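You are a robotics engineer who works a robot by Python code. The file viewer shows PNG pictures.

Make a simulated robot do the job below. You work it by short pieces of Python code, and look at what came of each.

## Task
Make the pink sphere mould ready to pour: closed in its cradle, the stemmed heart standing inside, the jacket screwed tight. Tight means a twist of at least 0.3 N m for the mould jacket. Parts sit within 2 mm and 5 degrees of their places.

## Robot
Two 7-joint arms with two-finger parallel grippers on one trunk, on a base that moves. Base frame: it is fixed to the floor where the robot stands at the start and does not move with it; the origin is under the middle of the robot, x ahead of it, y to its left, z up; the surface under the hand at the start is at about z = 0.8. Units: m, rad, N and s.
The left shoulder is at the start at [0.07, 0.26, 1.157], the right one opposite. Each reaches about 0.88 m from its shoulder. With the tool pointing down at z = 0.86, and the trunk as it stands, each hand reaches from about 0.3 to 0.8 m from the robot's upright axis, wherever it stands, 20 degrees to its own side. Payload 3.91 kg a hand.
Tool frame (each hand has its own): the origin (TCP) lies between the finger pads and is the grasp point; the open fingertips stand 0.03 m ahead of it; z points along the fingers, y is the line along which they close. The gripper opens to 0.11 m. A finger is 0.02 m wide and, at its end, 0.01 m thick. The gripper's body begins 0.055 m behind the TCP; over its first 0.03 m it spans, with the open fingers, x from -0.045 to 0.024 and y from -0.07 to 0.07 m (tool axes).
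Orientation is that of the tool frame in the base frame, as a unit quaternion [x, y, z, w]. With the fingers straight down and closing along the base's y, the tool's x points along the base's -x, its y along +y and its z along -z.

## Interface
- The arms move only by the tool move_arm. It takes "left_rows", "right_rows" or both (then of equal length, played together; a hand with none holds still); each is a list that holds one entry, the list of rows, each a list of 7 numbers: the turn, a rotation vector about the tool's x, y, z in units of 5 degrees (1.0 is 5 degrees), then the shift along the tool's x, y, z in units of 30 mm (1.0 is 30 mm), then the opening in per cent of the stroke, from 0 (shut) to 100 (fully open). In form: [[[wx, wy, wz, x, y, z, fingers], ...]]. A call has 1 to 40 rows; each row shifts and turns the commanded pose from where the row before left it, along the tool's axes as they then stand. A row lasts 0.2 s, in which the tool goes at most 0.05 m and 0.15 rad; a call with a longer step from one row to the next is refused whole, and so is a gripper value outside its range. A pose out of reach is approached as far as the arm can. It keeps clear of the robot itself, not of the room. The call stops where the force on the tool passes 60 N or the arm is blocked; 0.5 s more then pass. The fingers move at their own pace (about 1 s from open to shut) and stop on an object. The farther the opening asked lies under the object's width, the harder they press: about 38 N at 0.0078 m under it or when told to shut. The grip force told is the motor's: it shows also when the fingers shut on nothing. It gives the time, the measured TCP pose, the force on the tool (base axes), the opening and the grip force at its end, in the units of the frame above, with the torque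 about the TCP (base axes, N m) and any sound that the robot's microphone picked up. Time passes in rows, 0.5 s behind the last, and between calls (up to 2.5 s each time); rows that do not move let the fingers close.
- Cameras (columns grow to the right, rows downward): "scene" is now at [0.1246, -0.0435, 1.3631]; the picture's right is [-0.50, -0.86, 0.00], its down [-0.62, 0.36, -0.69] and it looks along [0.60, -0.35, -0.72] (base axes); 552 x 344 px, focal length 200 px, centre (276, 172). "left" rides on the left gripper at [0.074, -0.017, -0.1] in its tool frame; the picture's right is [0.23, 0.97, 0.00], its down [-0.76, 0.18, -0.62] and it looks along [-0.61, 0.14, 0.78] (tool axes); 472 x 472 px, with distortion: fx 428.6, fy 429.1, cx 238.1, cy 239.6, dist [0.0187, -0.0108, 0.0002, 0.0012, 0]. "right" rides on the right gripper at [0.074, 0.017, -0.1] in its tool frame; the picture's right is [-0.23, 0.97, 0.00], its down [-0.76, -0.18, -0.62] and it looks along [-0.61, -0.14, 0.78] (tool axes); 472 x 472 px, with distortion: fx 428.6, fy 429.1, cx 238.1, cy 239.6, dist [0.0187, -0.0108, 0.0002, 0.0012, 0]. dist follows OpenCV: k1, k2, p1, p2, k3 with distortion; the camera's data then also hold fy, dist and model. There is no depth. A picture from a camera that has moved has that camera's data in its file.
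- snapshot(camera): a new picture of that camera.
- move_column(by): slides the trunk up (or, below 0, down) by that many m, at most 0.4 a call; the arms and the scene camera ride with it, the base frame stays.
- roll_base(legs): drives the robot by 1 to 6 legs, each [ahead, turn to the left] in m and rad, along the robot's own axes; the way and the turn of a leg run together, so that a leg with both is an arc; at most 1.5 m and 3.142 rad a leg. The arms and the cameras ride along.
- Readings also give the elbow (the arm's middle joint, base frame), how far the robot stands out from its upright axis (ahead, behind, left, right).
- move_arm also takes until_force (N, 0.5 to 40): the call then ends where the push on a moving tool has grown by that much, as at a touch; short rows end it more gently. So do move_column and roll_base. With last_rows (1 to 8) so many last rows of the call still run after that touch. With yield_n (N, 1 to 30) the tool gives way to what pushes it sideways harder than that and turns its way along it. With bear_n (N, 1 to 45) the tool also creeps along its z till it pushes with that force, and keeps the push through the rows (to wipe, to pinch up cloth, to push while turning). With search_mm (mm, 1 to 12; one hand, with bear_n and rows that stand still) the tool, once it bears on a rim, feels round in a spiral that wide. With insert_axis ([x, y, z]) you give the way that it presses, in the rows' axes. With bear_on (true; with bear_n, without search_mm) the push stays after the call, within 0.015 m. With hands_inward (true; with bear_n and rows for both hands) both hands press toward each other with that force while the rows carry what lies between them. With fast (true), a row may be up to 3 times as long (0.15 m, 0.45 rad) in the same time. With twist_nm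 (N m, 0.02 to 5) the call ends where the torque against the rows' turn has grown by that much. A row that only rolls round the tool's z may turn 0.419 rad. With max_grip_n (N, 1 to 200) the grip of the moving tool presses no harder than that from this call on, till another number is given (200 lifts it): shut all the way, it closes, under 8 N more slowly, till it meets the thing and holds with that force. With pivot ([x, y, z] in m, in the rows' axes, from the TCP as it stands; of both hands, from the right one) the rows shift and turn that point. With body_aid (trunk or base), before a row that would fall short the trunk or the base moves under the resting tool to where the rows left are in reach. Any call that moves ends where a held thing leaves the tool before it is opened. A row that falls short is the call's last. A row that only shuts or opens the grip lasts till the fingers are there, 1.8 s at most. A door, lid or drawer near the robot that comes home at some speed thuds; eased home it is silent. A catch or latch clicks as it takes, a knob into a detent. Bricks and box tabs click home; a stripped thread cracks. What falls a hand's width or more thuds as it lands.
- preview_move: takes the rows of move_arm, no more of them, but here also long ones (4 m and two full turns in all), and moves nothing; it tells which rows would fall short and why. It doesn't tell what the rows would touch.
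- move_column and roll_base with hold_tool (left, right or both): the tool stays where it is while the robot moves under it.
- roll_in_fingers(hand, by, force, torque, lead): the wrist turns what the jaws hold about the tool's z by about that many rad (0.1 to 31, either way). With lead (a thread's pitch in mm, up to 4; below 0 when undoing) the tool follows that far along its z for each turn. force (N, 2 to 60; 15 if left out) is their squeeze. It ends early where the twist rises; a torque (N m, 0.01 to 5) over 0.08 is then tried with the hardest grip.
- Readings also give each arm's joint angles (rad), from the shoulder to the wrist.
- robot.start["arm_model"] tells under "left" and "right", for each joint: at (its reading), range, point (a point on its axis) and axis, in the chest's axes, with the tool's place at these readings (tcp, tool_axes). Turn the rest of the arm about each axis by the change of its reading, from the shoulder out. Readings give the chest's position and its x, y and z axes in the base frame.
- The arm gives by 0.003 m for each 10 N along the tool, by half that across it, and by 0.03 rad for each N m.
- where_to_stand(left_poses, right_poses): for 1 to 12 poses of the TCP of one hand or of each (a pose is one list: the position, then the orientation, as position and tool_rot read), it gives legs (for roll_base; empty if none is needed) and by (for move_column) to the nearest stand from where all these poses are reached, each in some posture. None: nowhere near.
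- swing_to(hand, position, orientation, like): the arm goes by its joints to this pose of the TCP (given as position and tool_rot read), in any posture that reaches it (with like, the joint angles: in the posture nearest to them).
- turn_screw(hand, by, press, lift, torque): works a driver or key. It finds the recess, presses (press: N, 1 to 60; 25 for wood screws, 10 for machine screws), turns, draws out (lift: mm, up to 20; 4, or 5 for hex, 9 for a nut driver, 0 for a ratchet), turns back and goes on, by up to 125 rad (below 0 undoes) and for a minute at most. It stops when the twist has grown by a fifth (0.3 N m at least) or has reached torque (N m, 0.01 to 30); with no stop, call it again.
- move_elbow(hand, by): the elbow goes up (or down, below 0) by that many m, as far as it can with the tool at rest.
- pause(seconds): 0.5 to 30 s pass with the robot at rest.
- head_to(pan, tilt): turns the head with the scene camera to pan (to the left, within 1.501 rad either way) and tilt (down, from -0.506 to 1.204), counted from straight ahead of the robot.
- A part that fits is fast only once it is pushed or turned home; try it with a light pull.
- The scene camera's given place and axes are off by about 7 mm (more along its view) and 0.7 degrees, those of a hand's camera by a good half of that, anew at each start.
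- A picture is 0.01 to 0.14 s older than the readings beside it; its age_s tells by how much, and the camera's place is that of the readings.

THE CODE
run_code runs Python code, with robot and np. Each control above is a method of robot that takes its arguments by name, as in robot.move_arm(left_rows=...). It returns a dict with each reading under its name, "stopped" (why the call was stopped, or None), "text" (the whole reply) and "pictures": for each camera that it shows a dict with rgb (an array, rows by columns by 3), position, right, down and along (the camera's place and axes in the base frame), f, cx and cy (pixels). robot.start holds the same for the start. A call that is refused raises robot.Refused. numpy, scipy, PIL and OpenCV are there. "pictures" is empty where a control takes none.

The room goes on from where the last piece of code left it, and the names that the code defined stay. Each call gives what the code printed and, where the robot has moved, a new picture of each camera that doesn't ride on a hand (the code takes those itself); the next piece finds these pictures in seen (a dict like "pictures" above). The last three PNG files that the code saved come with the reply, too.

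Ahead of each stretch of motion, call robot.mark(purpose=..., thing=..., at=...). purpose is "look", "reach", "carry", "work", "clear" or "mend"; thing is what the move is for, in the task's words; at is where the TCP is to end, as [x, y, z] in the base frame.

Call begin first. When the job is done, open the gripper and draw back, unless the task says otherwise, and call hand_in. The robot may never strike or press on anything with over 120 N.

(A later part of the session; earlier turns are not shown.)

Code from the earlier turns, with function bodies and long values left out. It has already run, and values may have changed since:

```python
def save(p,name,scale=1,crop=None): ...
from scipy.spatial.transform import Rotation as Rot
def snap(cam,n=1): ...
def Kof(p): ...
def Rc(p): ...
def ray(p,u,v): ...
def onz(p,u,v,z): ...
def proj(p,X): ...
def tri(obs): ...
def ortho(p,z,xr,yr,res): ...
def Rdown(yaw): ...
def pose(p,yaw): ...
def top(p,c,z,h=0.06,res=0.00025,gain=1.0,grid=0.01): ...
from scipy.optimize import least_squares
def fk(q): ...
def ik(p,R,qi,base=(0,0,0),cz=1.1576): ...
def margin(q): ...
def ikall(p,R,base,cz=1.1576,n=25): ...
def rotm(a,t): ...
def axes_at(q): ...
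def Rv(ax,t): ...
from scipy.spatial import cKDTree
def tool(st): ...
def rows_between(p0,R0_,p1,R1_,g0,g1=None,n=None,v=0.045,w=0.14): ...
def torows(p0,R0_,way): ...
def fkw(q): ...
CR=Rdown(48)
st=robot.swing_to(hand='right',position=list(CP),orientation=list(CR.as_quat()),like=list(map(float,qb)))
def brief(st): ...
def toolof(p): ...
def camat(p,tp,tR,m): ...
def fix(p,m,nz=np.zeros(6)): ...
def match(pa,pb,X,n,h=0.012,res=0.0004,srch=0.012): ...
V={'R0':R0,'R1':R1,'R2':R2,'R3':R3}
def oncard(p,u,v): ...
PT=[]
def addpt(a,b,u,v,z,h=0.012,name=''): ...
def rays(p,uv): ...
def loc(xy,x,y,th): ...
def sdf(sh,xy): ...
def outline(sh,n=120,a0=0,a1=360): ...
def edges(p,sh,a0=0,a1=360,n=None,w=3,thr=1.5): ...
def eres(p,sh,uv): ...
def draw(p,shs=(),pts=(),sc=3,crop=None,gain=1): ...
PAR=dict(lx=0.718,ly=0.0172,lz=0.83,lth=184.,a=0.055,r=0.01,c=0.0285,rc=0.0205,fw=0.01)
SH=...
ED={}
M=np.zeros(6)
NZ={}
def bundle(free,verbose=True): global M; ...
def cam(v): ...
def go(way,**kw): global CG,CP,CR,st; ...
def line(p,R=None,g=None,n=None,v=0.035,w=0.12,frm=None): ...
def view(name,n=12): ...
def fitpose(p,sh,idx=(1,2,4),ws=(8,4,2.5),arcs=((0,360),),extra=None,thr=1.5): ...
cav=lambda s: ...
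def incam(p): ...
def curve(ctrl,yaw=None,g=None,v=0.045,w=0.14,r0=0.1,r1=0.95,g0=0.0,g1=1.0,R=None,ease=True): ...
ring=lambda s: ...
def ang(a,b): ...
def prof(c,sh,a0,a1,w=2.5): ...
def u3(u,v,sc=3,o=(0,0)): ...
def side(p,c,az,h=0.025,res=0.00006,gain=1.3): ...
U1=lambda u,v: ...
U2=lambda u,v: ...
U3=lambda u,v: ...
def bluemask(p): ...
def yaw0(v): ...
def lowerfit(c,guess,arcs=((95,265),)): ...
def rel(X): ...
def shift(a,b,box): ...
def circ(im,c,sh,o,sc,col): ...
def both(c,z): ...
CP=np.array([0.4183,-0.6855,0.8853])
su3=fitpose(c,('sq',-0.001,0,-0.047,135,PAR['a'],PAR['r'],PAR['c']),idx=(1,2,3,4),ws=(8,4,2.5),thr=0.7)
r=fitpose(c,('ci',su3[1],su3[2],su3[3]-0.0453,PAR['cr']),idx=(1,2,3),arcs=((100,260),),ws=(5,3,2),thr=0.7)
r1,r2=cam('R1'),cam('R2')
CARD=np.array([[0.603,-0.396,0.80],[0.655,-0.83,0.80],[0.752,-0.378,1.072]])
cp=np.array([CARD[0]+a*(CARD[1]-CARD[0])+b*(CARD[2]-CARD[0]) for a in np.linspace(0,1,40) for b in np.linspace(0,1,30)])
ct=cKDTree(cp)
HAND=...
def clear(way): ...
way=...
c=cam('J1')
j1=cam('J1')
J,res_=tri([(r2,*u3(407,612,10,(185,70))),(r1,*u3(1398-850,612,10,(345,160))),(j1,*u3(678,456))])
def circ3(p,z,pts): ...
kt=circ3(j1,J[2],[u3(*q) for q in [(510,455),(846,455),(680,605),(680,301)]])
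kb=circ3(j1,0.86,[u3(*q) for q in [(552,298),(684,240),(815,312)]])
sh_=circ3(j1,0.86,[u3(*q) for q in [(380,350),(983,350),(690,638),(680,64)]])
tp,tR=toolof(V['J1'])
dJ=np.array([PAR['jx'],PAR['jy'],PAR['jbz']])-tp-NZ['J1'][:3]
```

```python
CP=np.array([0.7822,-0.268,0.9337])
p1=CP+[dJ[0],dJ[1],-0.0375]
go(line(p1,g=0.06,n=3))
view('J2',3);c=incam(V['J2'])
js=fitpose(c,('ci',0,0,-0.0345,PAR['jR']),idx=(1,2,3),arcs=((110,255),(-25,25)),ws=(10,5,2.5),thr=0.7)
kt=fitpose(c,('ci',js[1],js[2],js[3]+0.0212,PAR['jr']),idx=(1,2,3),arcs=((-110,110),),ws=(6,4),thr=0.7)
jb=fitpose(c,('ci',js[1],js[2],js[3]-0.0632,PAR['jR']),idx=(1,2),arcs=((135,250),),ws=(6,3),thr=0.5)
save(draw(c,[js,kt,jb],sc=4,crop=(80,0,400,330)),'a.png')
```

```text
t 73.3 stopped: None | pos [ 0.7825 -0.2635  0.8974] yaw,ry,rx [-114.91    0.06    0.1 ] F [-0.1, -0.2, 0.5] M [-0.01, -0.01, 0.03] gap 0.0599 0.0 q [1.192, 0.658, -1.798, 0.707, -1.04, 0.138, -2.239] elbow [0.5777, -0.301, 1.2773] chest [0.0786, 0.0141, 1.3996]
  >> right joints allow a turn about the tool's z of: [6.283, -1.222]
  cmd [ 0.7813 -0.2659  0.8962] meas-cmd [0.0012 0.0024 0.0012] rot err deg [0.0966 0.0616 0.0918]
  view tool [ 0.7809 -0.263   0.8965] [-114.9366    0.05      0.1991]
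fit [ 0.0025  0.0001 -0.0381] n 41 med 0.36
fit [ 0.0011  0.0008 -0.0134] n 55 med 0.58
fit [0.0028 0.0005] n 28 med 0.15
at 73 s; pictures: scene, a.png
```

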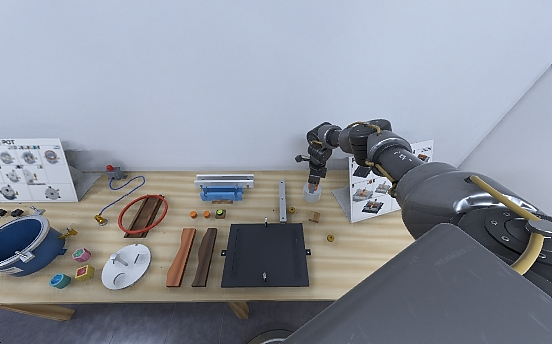

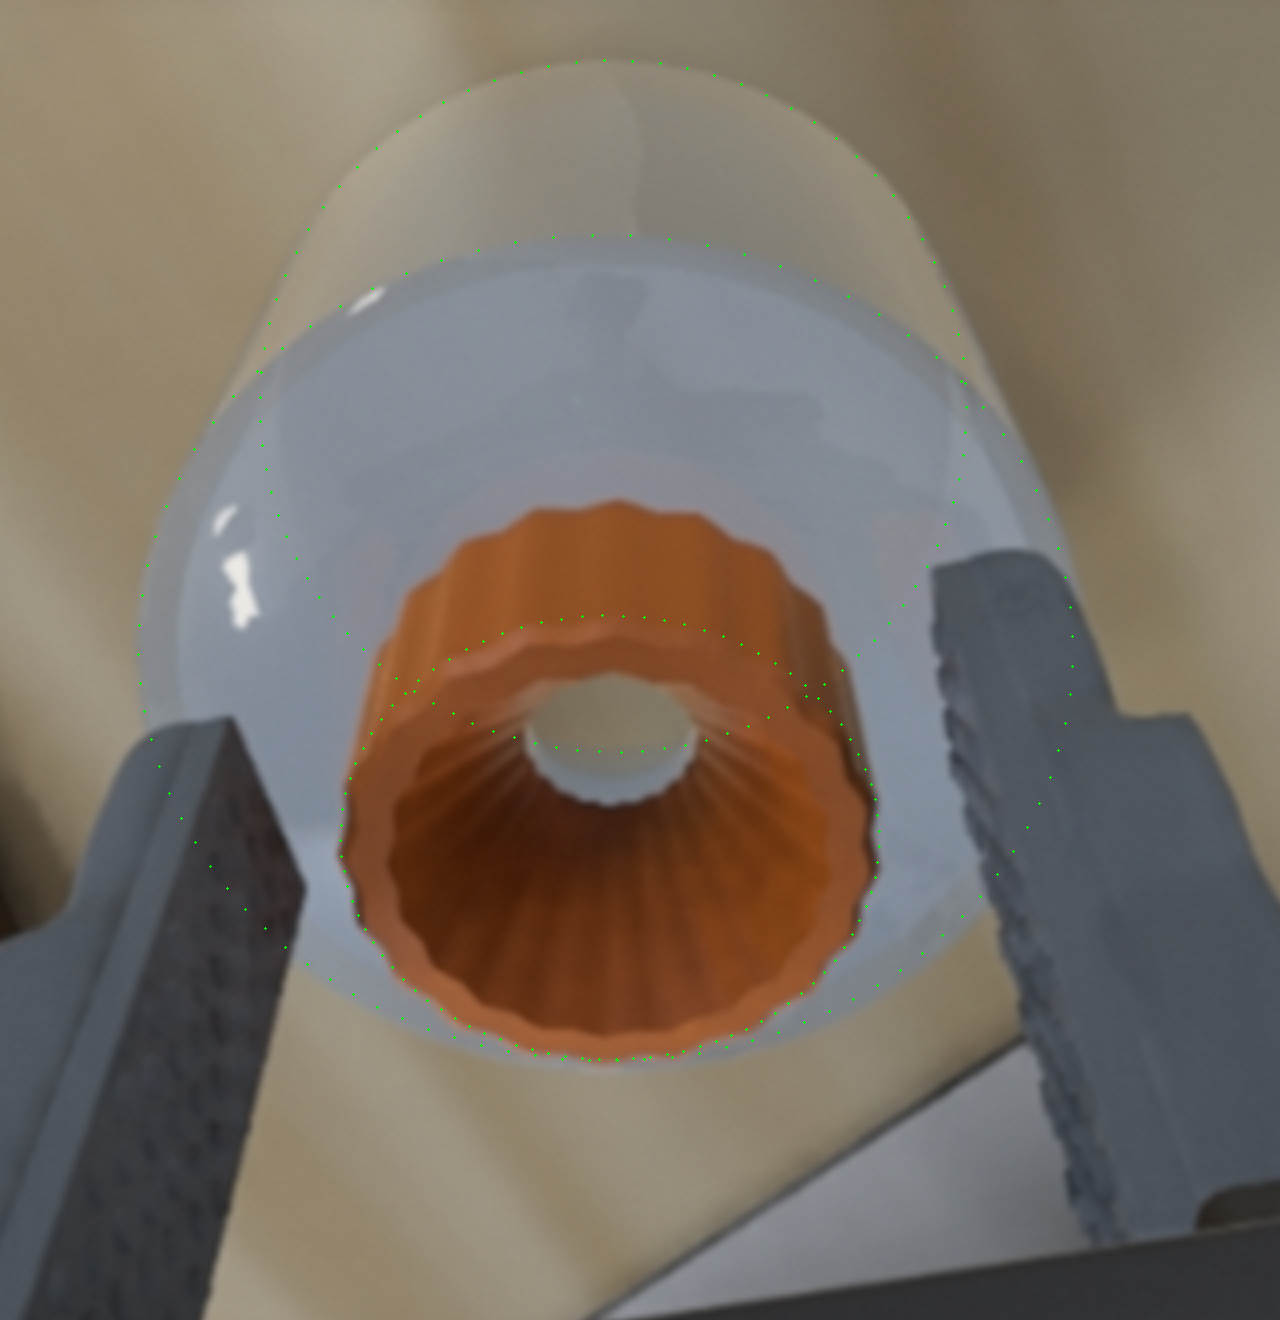

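```python
p1=CP+yaw0([0.0021,0.0006,-0.0015])
way=line(p1,g=0.055,n=1);way+=[(p1,CR,0.0)]
go(way,max_grip_n=200)
view('J3',3);c=incam(V['J3'])
js=fitpose(c,('ci',0,0,-0.036,PAR['jR']),idx=(1,2,3),arcs=((125,240),),ws=(8,5,2.5),thr=0.7)
kt=fitpose(c,('ci',0,0,-0.0135,PAR['jr']),idx=(1,2,3),arcs=((-70,70),(120,260)),ws=(8,4),thr=0.7)
jb=fitpose(c,('ci',0,0,0.7985-tool(st)[0][2],PAR['jR']),idx=(1,2,4),arcs=((135,250),),ws=(6,3),thr=0.5)
save(draw(c,[js,kt,jb],sc=4,crop=(80,0,400,330)),'a.png')
```

```text
t 74.4 stopped: None | pos [ 0.7837 -0.2657  0.8958] yaw,ry,rx [-114.91    0.06    0.1 ] F [-0.6, 0.1, 0.9] M [0.06, 0.03, 0.03] gap 0.0429 38.1 q [1.19, 0.658, -1.799, 0.703, -1.038, 0.14, -2.241] elbow [0.577, -0.3031, 1.2756] chest [0.0782, 0.0138, 1.3996]
  >> right joints allow a turn about the tool's z of: [6.283, -1.222]
  cmd [ 0.781  -0.2681  0.8947] meas-cmd [0.0027 0.0024 0.0011] rot err deg [0.0966 0.0616 0.0918]
  view tool [ 0.7811 -0.265   0.8955] [-114.8992    0.0064    0.0261]
fit [ 0.0006  0.0001 -0.0343] n 28 med 0.12
fit [ 0.0041 -0.0009 -0.0172] n 67 med 0.71
fit [0.0009 0.0001 0.0422] n 28 med 0.2
at 74 s; pictures: scene, a.png
```

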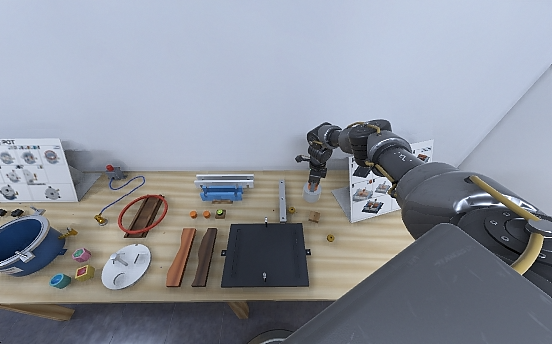

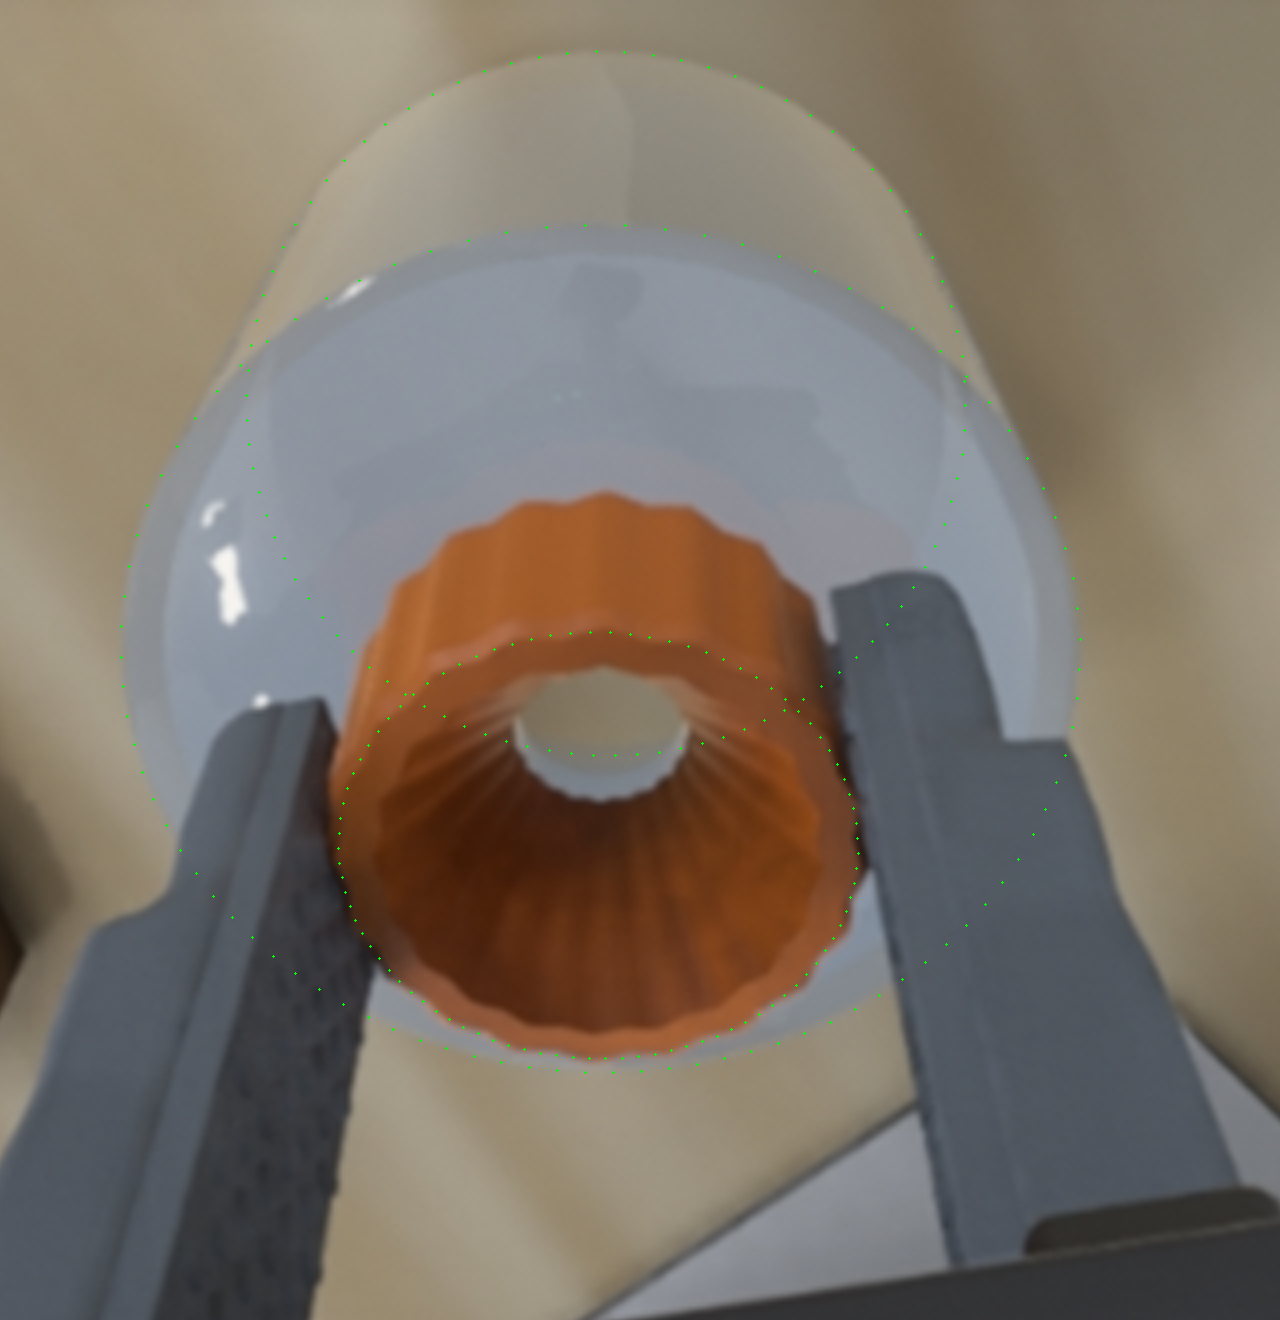

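```python
CP=np.array([0.782,-0.2658,0.8955])
RC=np.array([0.4176,-0.6856,0.828])
tgt=RC-Rot.from_euler('z',245,degrees=True).apply([0.0008,0.0001,0]);tgt[2]=0.985
way=curve([[0.782,-0.26,0.96],[0.55,-0.23,0.98],[0.43,-0.60,1.015],[tgt[0],tgt[1],1.01],tgt],yaw=245)
print(len(way),clear(way));print(np.array([w[0] for w in way]));pv=robot.preview_move(right_rows=[torows(CP,CR,way+line([tgt[0],tgt[1],0.91],frm=way[-1]))])['text'];print(pv)
assert 'every row' in pv and clear(way).min()>0.035
robot.mark(purpose='carry',thing='mould jacket',at=[float(tgt[0]),float(tgt[1]),0.92])
go(way)
view('J4',3);c=incam(V['J4'])
print('in hand',shift(V['J3'],V['J4'],(180,115,280,150)))
su4=fitpose(c,('sq',*rel(RC+[0.001,0.0005,0.045]),135+80.7-245,PAR['a'],PAR['r'],PAR['c']),idx=(1,2,3),ws=(6,3,2),thr=0.7)
save(draw(c,[jb,su4,('ci',*rel(RC),PAR['cr'])],sc=4,crop=(80,0,400,330),gain=1.4),'a.png')
```

```text
18 [0.063 0.069 0.058 0.062 0.075 0.093 0.101 0.105 0.112 0.125 0.143 0.16
 0.177 0.194 0.21  0.222 0.224 0.218]
[[ 0.7797 -0.264   0.9127]
 [ 0.7606 -0.2591  0.9409]
 [ 0.7221 -0.2527  0.9601]
 [ 0.6797 -0.2468  0.9686]
 [ 0.6364 -0.2445  0.9728]
 [ 0.5951 -0.2571  0.9775]
 [ 0.5607 -0.2833  0.9824]
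 [ 0.5339 -0.3174  0.9871]
 [ 0.5131 -0.3555  0.9915]
 [ 0.4966 -0.3958  0.9956]
 [ 0.4829 -0.4371  0.9996]
 [ 0.4697 -0.4786  1.0033]
 [ 0.4567 -0.5201  1.0068]
 [ 0.4442 -0.5619  1.0098]
 [ 0.4325 -0.6039  1.0122]
 [ 0.4233 -0.6466  1.0122]
 [ 0.4187 -0.6786  1.0008]
 [ 0.4178 -0.6848  0.985 ]]
every row is in reach
t 78.5 stopped: None | pos [ 0.4195 -0.6869  0.9866] yaw,ry,rx [-114.91    0.06    0.1 ] F [0.3, -0.2, -1.2] M [-0.02, 0.0, -0.03] gap 0.0429 38.1 q [1.038, 1.85, -2.051, 1.396, -0.595, 0.288, -2.702] elbow [0.2867, -0.5799, 1.4275] chest [0.0787, 0.0137, 1.3995]
  >> right joints allow a turn about the tool's z of: [6.109, -0.349]
  cmd [ 0.4178 -0.6848  0.985 ] meas-cmd [ 0.0017 -0.0021  0.0016] rot err deg [0.0966 0.0616 0.0918]
  view tool [ 0.4191 -0.6865  0.9864] [-114.8462   -0.086     0.0848]
in hand (array([ 0. , -0.2]), 0.98)
fit [-0.003   0.0003 -0.1061] n 69 med 0.66
at 79 s; pictures: scene, a.png
```

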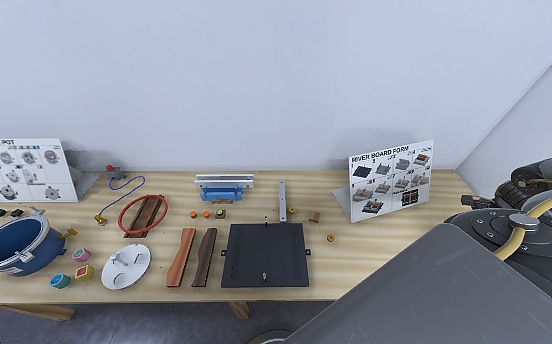

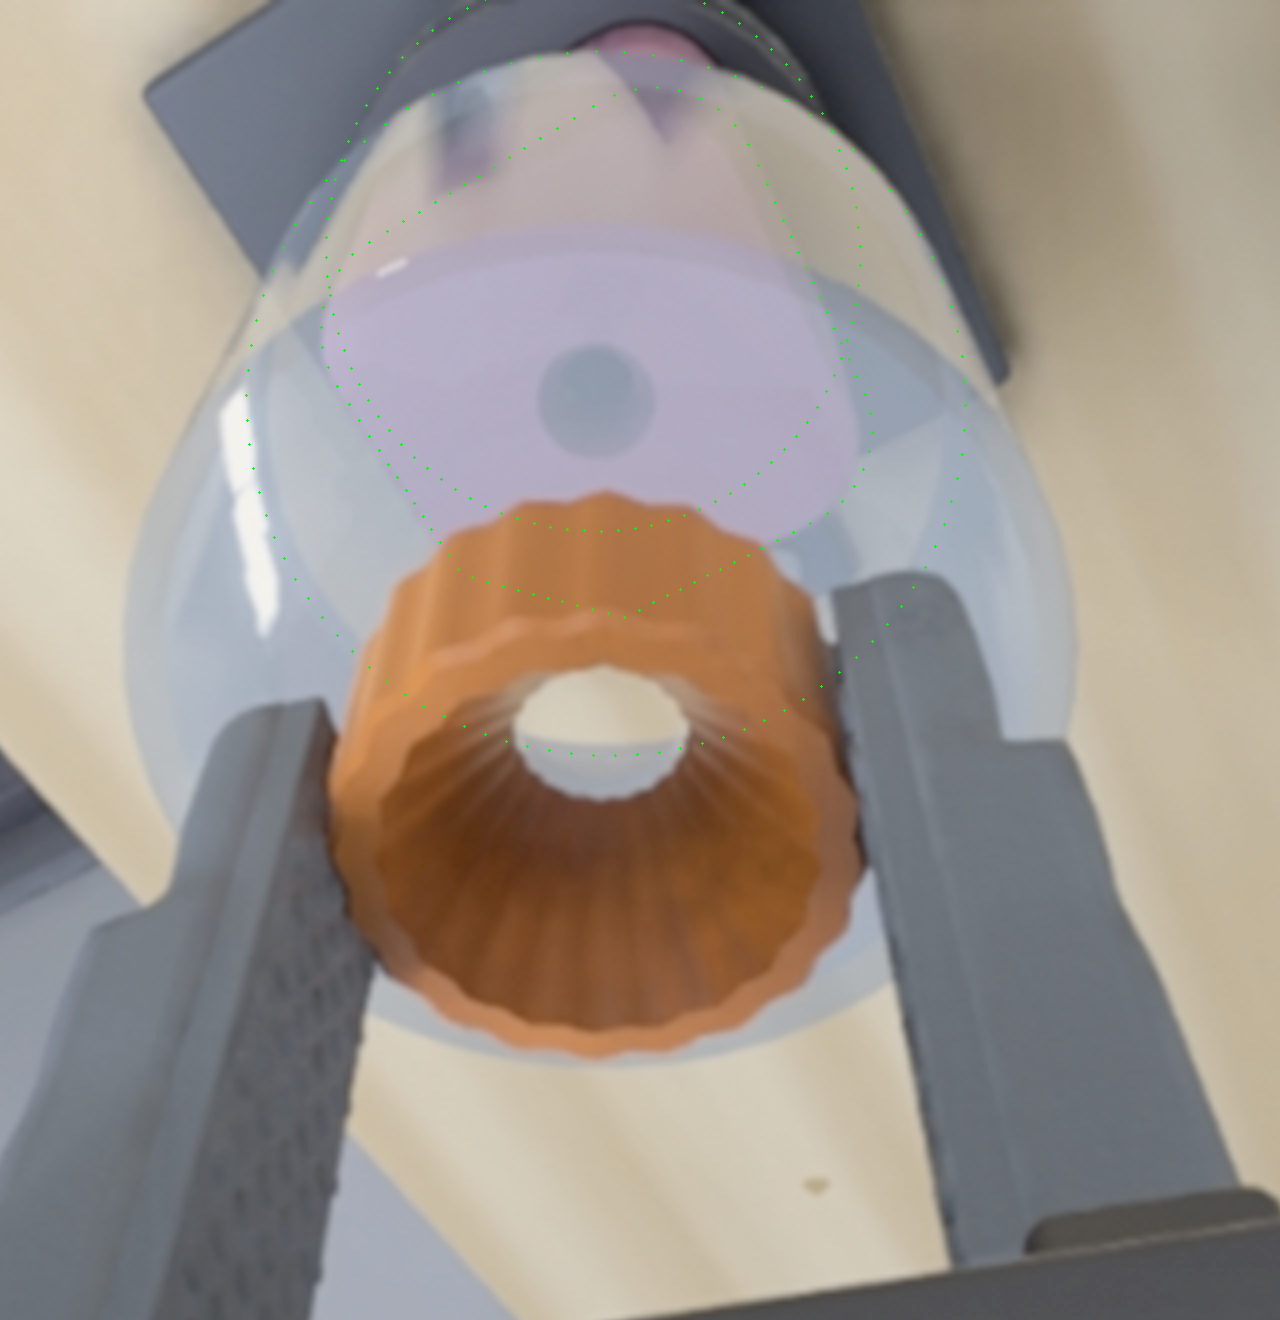

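```python
cU=incam(V['U6'])
hU=fitpose(cU,('ci',su3[1],su3[2],su3[3],0.0072),idx=(1,2,4),ws=(4,2),thr=0.7)
pU=fitpose(cU,('sq',r[1],r[2],r[3]-0.0225,135,0.1,0.001,0.2),idx=(1,2),arcs=((48,130),(200,255)),ws=(6,3,2),thr=2)
hJ=fitpose(c,('ci',*onz(c,*u3(596,401,4,(80,0)),-0.113),hU[4]),idx=(1,2),ws=(3,2),thr=0.5)
offH=Rot.from_euler('z',80.7,degrees=True).apply([hU[1]-r[1],hU[2]-r[2],0]);print('hole - ring (world)',offH)
d=yaw0([hJ[1]-0.0008,hJ[2]-0.0001,0])-offH*0.8;print(d)
save(draw(cU,[hU,pU,r],sc=3,gain=1.5),'b.png')
assert np.linalg.norm(d)<0.004
CP=np.array([0.4193,-0.6867,0.9865])
way=line(CP+d+[0,0,-0.008],Rdown(247),n=1);way+=line(CP+d+[0,0,-0.054],Rdown(258),n=4,frm=way[-1])
go(way)
view('J5',3);c=incam(V['J5'])
hJ=fitpose(c,('ci',*rel(RC+offH+[0,0,0.045]),hU[4]),idx=(1,2),ws=(8,4,2),thr=0.5)
save(draw(c,[jb,hJ,('ci',*rel(RC),PAR['cr']),('sq',*rel(RC-[0,0,0.0225]),135+80.7-258,0.1,0.001,0.2)],sc=4,crop=(60,0,400,330),gain=1.4),'a.png')
```

```text
fit [-0.0013 -0.0004  0.0072] n 88 med 0.16
fit [-0.0051  0.0003] n 18 med 0.07
fit [ 0.0008 -0.0014] n 90 med 0.15
hole - ring (world) [0.0014 0.0009 0.    ]
[-0.0025 -0.0002  0.    ]
t 80.2 stopped: None | pos [ 0.4176 -0.6867  0.93  ] yaw,ry,rx [-101.86   -0.02    0.16] F [0.2, 0.5, -1.2] M [-0.01, -0.01, 0.02] gap 0.0429 37.8 q [0.942, 1.686, -2.267, 1.304, -0.264, 0.328, -2.751] elbow [0.332, -0.5721, 1.3938] chest [0.0784, 0.0123, 1.4012]
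  >> right joints allow a turn about the tool's z of: [5.934, -0.175]
  cmd [ 0.4168 -0.6869  0.9325] meas-cmd [ 0.0008  0.0002 -0.0025] rot err deg [ 0.1612 -0.0169  0.1432]
  view tool [ 0.4152 -0.6857  0.9302] [-101.8013   -0.0625    0.1921]
fit [-0.0039  0.0009] n 71 med 0.78
at 80 s; pictures: scene, b.png, a.png
```

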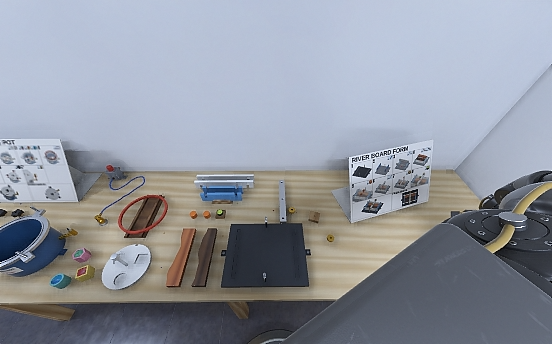

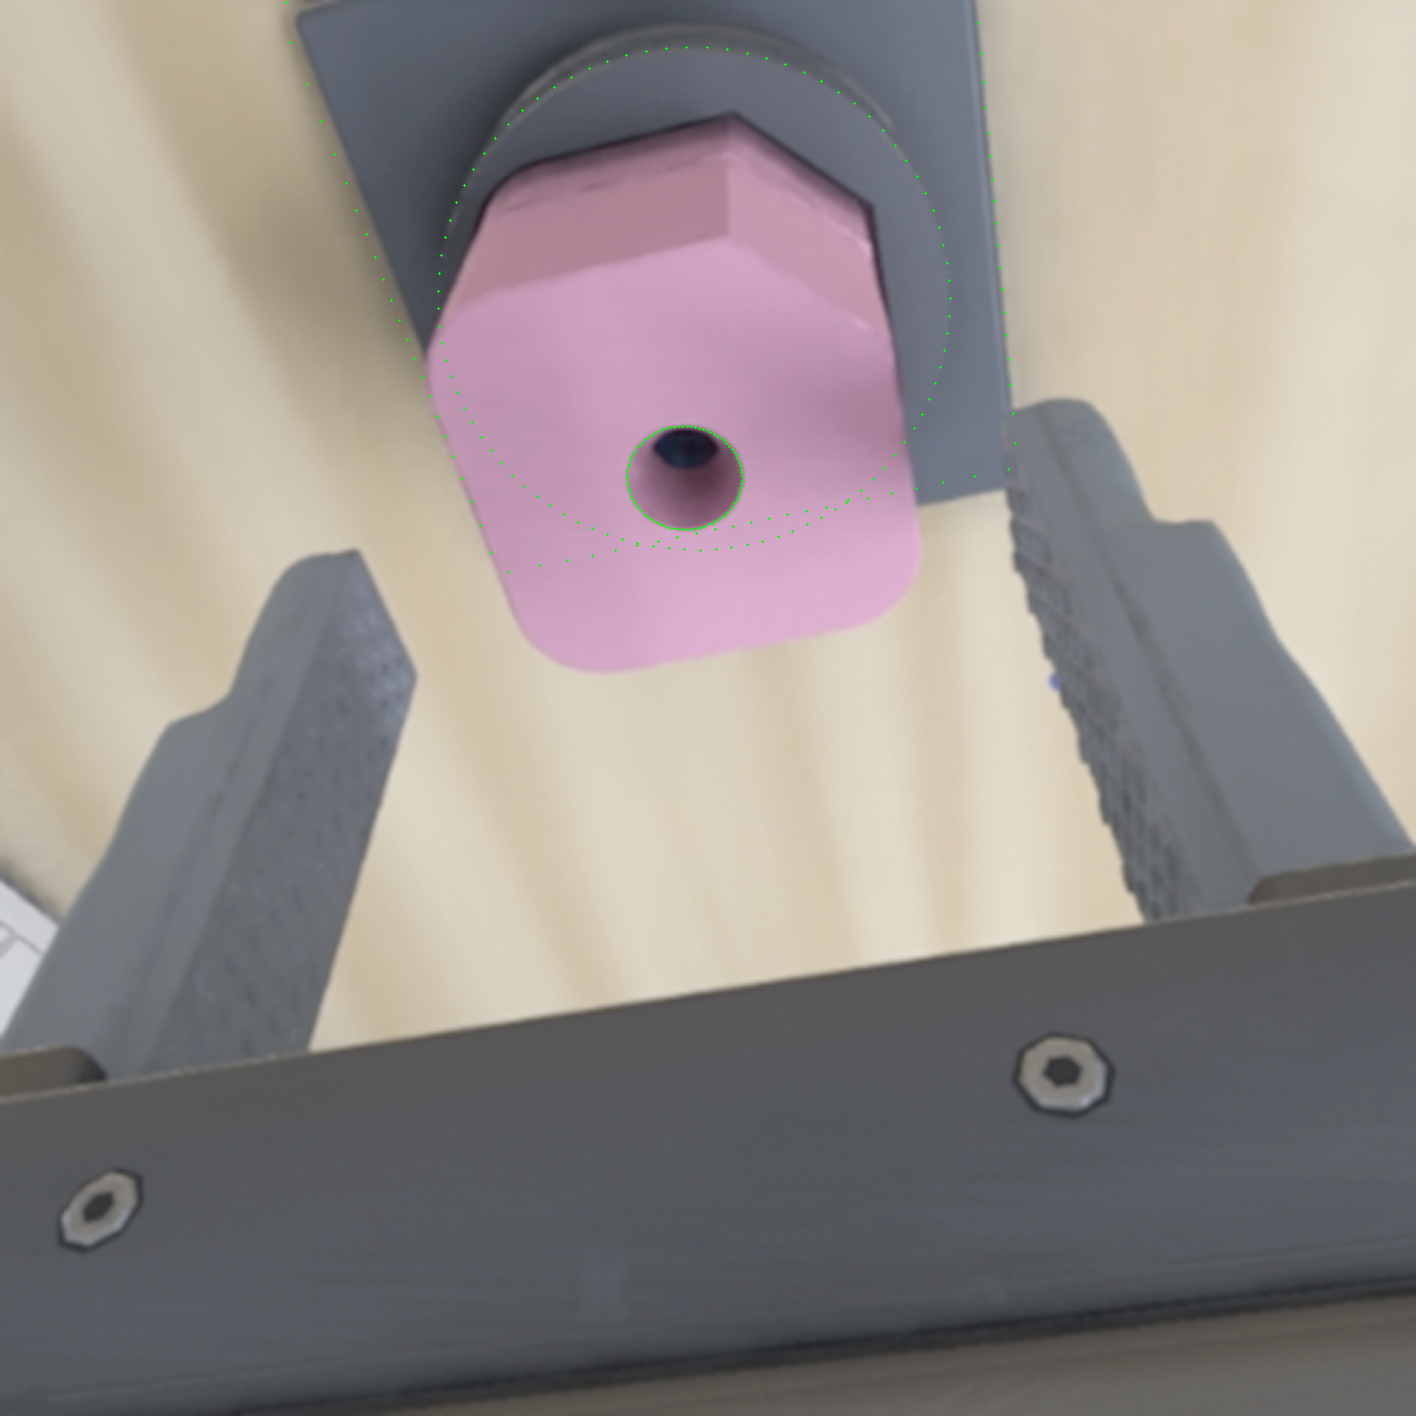

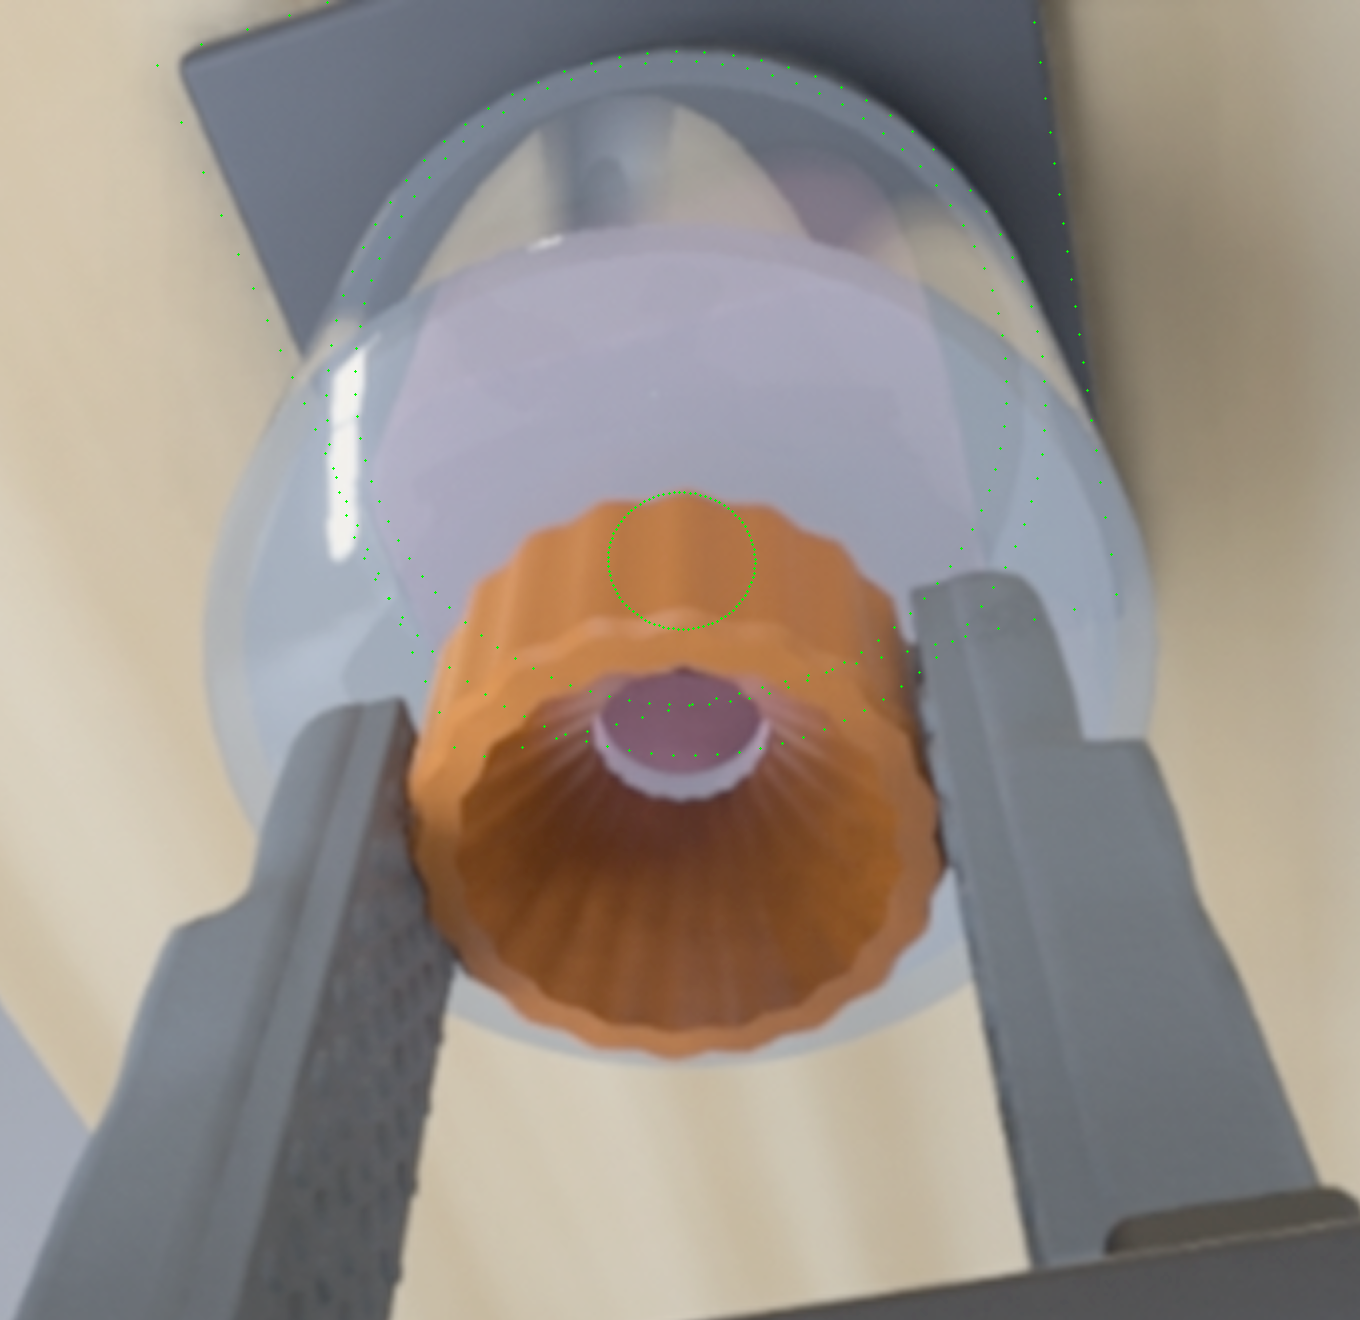

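```python
c11=incam(V['R11'])
r11=fitpose(c11,('ci',0.001,0.001,-0.065,PAR['cr']),idx=(1,2,3),arcs=((100,260),),ws=(6,3,2),thr=0.7)
l11=lowerfit(c11,[0.001,0.001,-0.051],((0,360),))
p11=fitpose(c11,('sq',r11[1],r11[2],l11[3]-0.037,135,0.097,0.001,0.2),idx=(1,2,4,5),arcs=((60,130),(200,255),(295,325),(15,35)),ws=(6,3,2),thr=2)
save(draw(c11,[r11,p11],sc=4,gain=1.6,crop=(60,0,400,260)),'b.png')
c=incam(V['J5'])
p5=fitpose(c,('sq',-0.001,0.001,0.8043-0.9301,135+80.7-258.15,p11[5],0.001,0.2),idx=(1,2,4),arcs=((95,125),(205,262)),ws=(6,3,2),thr=2)
save(draw(c,[p5,('ci',p5[1],p5[2],p5[3]+0.0235,PAR['cr'])],sc=6,crop=(90,0,350,180),gain=1.4),'a.png')
```

```text
fit [ 0.0009  0.0012 -0.0648] n 38 med 0.12
fit [ 0.0011  0.0013 -0.0509] n 178 med 0.18
fit [  0.0036   0.0015 135.2477   0.099 ] n 31 med 0.11
fit [ -0.0014   0.0011 -41.9675] n 16 med 0.12
at 80 s; pictures: b.png, a.png
```

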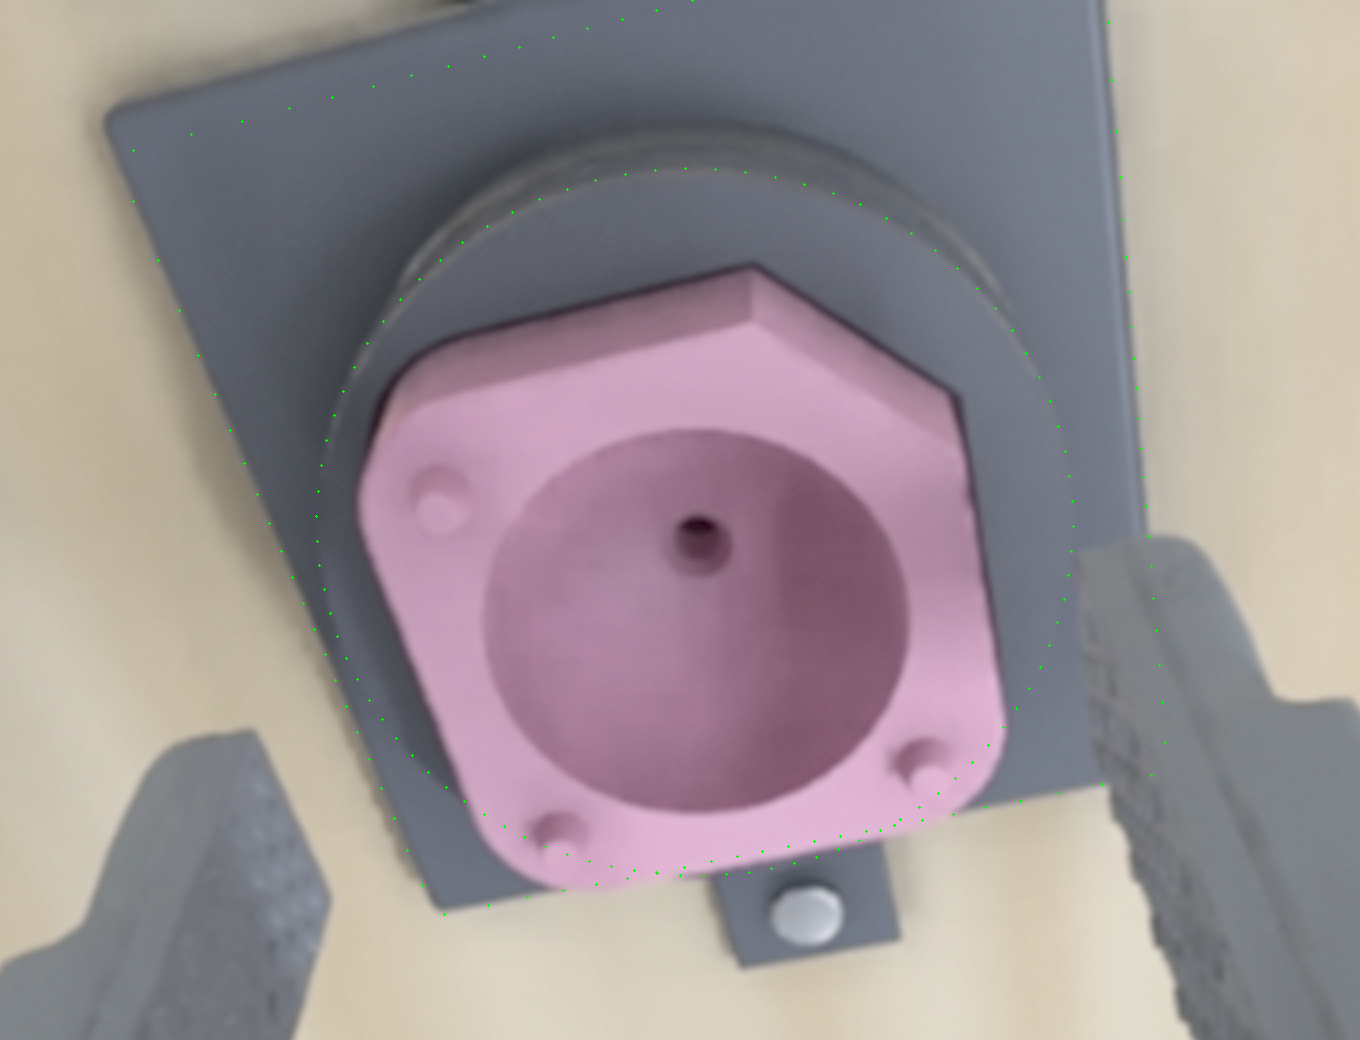

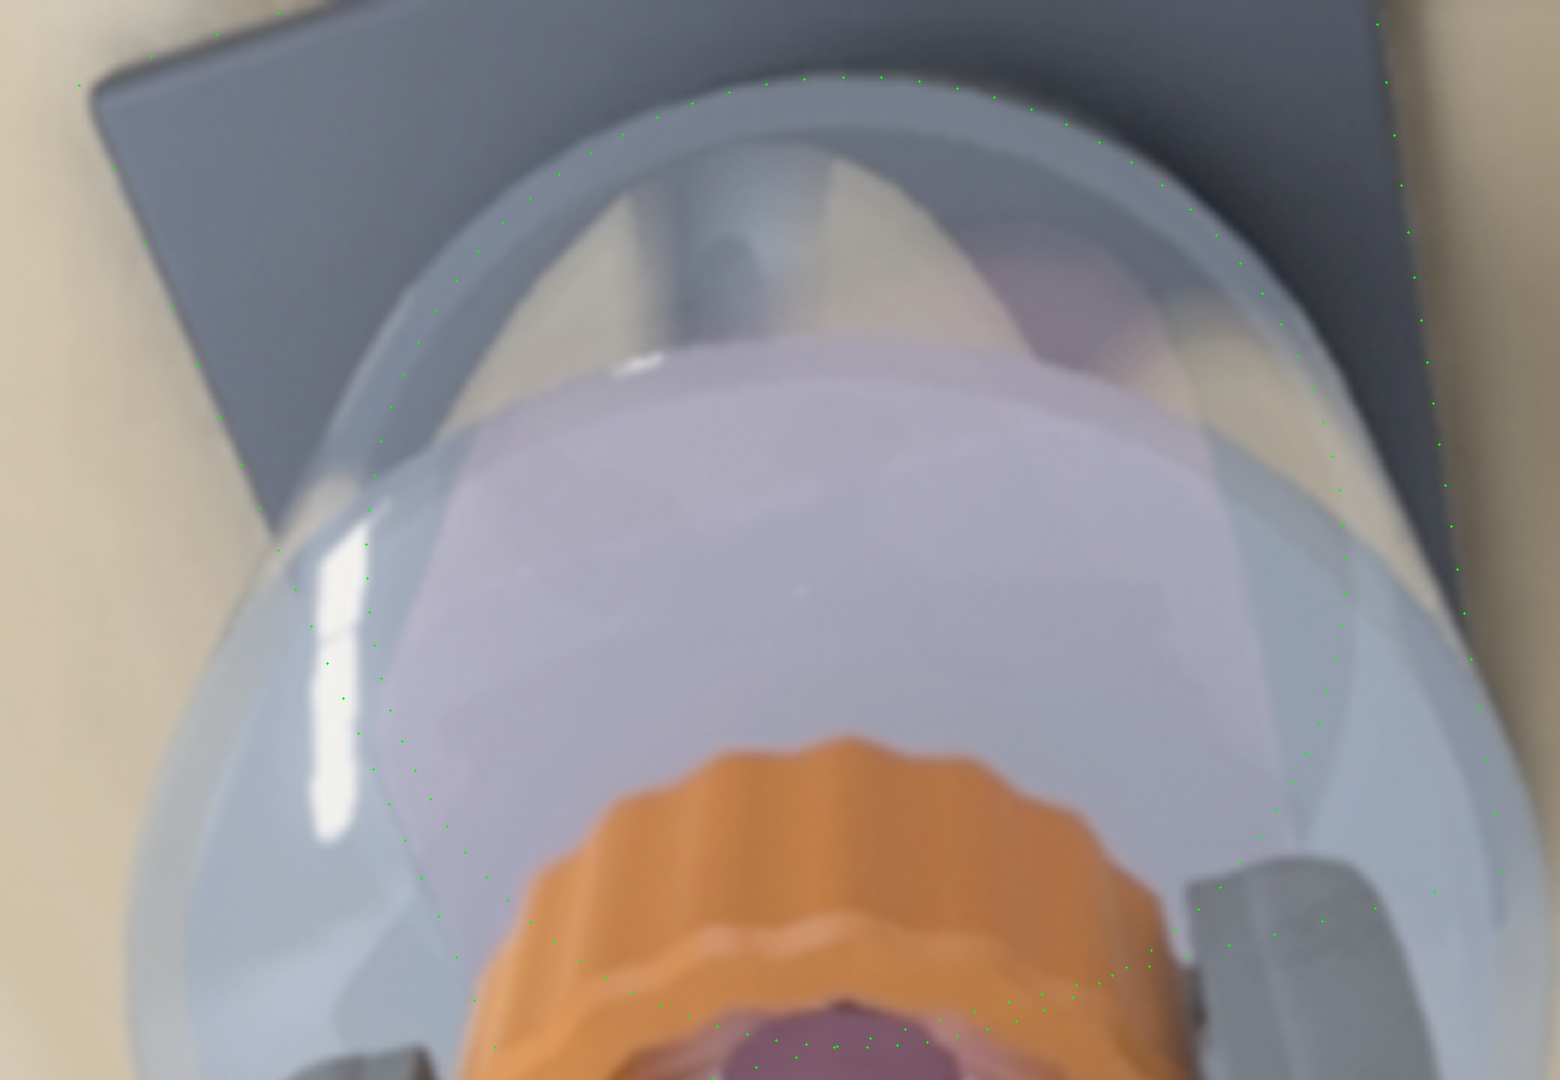

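```python
def platefit(c,x0,zt,free):
    # x0: x,y,th,a,thick ; zt table level
    x0=np.array(x0,float)
    def shs(v,arcs_top,arcs_bot):
        return [(('sq',v[0],v[1],zt+v[4],v[2],v[3],0.0005,0.2),a) for a in arcs_top]+[(('sq',v[0],v[1],zt,v[2],v[3],0.0005,0.2),a) for a in arcs_bot]
    for w in (5,3,2):
        E=[edges(c,s,a[0],a[1],n=int((a[1]-a[0])/1.5),w=w,thr=2) for s,a in shs(x0,*ARCS)]
        def f(y):
            v=x0.copy();v[free]=y;return np.concatenate([eres(c,s,e) for (s,a),e in zip(shs(v,*ARCS),E) if len(e)])
        s=least_squares(f,x0[free],loss='soft_l1',f_scale=0.5,x_scale='jac');x0[free]=s.x
    print(x0,[len(e) for e in E],np.median(np.abs(s.fun)));return x0
ARCS=(((70,130),(230,270),(295,312),(25,40)),((197,222),))
P11=platefit(c11,[0.001,0.0013,135.2,0.0985,0.007],l11[3]-0.043,[0,1,2,3,4])
ARCS=(((105,135),(232,262)),((208,224),))
P5=platefit(c,[-0.001,0.001,-42,P11[3],P11[4]],0.7985-0.9301,[0,1,2])
for dz in (-0.002,0.002): platefit(c,[-0.001,0.001,-42,P11[3],P11[4]],0.7985-0.9301+dz,[0,1,2])
jb2=fitpose(c,jb,idx=(1,2),arcs=((135,250),),ws=(3,2),thr=0.5)
```

```text
[ -0.0049   0.0033 134.9832   0.0887   0.0255] [39, 26, 7, 10, 14] 0.13980661235692055
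[ -0.0474  -0.0001 -42.0731   0.0887   0.0255] [4, 17, 0] 0.22671114667503814
[  0.0075   0.0022 -41.7981   0.0887   0.0255] [0, 16, 0] 0.11247472100952872
Traceback (most recent call last):
  File "code64", line 17, in <module>
    for dz in (-0.002,0.002): platefit(c,[-0.001,0.001,-42,P11[3],P11[4]],0.7985-0.9301+dz,[0,1,2])
                              ~~~~~~~~^^^^^^^^^^^^^^^^^^^^^^^^^^^^^^^^^^^^^^^^^^^^^^^^^^^^^^^^^^^^^
  File "code64", line 11, in platefit
    s=least_squares(f,x0[free],loss='soft_l1',f_scale=0.5,x_scale='jac');x0[free]=s.x
  File "code64", line 10, in f
    v=x0.copy();v[free]=y;return np.concatenate([eres(c,s,e) for (s,a),e in zip(shs(v,*ARCS),E) if len(e)])
                                 ~~~~~~~~~~~~~~^^^^^^^^^^^^^^^^^^^^^^^^^^^^^^^^^^^^^^^^^^^^^^^^^^^^^^^^^^^^
ValueError: need at least one array to concatenate
at 80 s; pictures: none, as the robot has not moved
```

```python
def edist(c,x,y,z,th,a,arc):
    sh=('sq',x,y,z,th,a,0.0005,0.2);E=edges(c,sh,*arc,n=int(arc[1]-arc[0]),w=5,thr=3);r_=rays(c,E);X=c['position']+r_*((z-c['position'][2])/r_[:,2])[:,None]
    d=sdf(sh,X[:,:2])+a/2;return round(float(np.median(d))*1000,2),len(d),round(float(d.std())*1000,2)
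zt=l11[3]-0.043
print('R11 right,left,near,far',edist(c11,0.001,0.0012,zt+0.007,135.1,0.098,(70,130)),edist(c11,0.001,0.0012,zt+0.007,135.1,0.098,(230,270)),edist(c11,0.001,0.0012,zt,135.1,0.1,(197,222)),edist(c11,0.001,0.0012,zt+0.007,135.1,0.102,(25,40)))
zt=0.7985-0.9301
print('J5 right,left,near',edist(c,0,0.001,zt+0.007,-42.1,0.098,(105,135)),edist(c,0,0.001,zt+0.007,-42.1,0.098,(232,262)),edist(c,0,0.001,zt,-42.1,0.099,(208,226)))
jb2=fitpose(c,jb,idx=(1,2),arcs=((135,250),),ws=(3,2),thr=0.5)
print(rel(RC))
```

```text
R11 right,left,near,far (49.55, 57, 0.07) (48.82, 40, 0.1) (50.27, 23, 0.04) (51.32, 15, 0.35)
J5 right,left,near (49.72, 16, 0.13) (49.03, 28, 0.36) (50.14, 5, 0.02)
fit [ 0.0008 -0.0001] n 27 med 0.28
[-0.0008 -0.0002 -0.102 ]
at 80 s; pictures: none, as the robot has not moved
```

```python
CP=np.array([0.4166,-0.6862,0.9301])
d=yaw0([-0.0007,0.001,0])
way=line(CP+d+[0,0,-0.0003],n=1);way+=line(CP+d+[0,0,-0.020],n=13,frm=way[-1])
go(way,until_force=6)
view('J6',3);c=incam(V['J6'])
print('in hand',shift(V['J3'],V['J6'],(180,115,280,150)))
zt=0.7994-(tool(st)[0][2]+toolof(V['J6'])[0][2])/2
print('right,left,near',edist(c,0.0008,0,zt+0.007,-42.1,0.098,(110,135)),edist(c,0.0008,0,zt+0.007,-42.1,0.098,(232,258)),edist(c,0.0008,0,zt,-42.1,0.099,(208,226)))
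save(draw(c,[jb],sc=4,crop=(60,0,400,330),gain=1.4),'a.png')
```

```text
t 82.1 stopped: stopped in row 7 (right hand): the force on the tool changed by as much as was asked; the commanded pose now lies on the row's line, as far along as the tool got | pos [ 0.4152 -0.6838  0.9266] yaw,ry,rx [-101.86   -0.18    0.14] F [0.3, -0.1, -0.2] M [-0.02, -0.04, 0.0] gap 0.0429 37.8 q [0.812, 1.669, -2.183, 1.307, -0.213, 0.328, -2.716] elbow [0.3403, -0.5687, 1.3952] chest [0.0787, 0.0143, 1.4004]
  >> right joints allow a turn about the tool's z of: [5.76, -0.349]
  >> stopped in row 7 (right hand): the force on the tool changed by as much as was asked; the commanded pose now lies on the row's line, as far along as the tool got
  cmd [ 0.4177 -0.6857  0.9101] meas-cmd [-0.0025  0.0019  0.0165] rot err deg [ 0.1443 -0.1782  0.1432]
  view tool [ 0.4146 -0.6836  0.9262] [-101.8776   -0.        0.1182]
in hand (array([ 0.2, -0.2]), 0.98)
right,left,near (51.02, 12, 0.05) (47.28, 26, 0.62) (49.13, 11, 0.04)
at 82 s; pictures: scene, a.png
```

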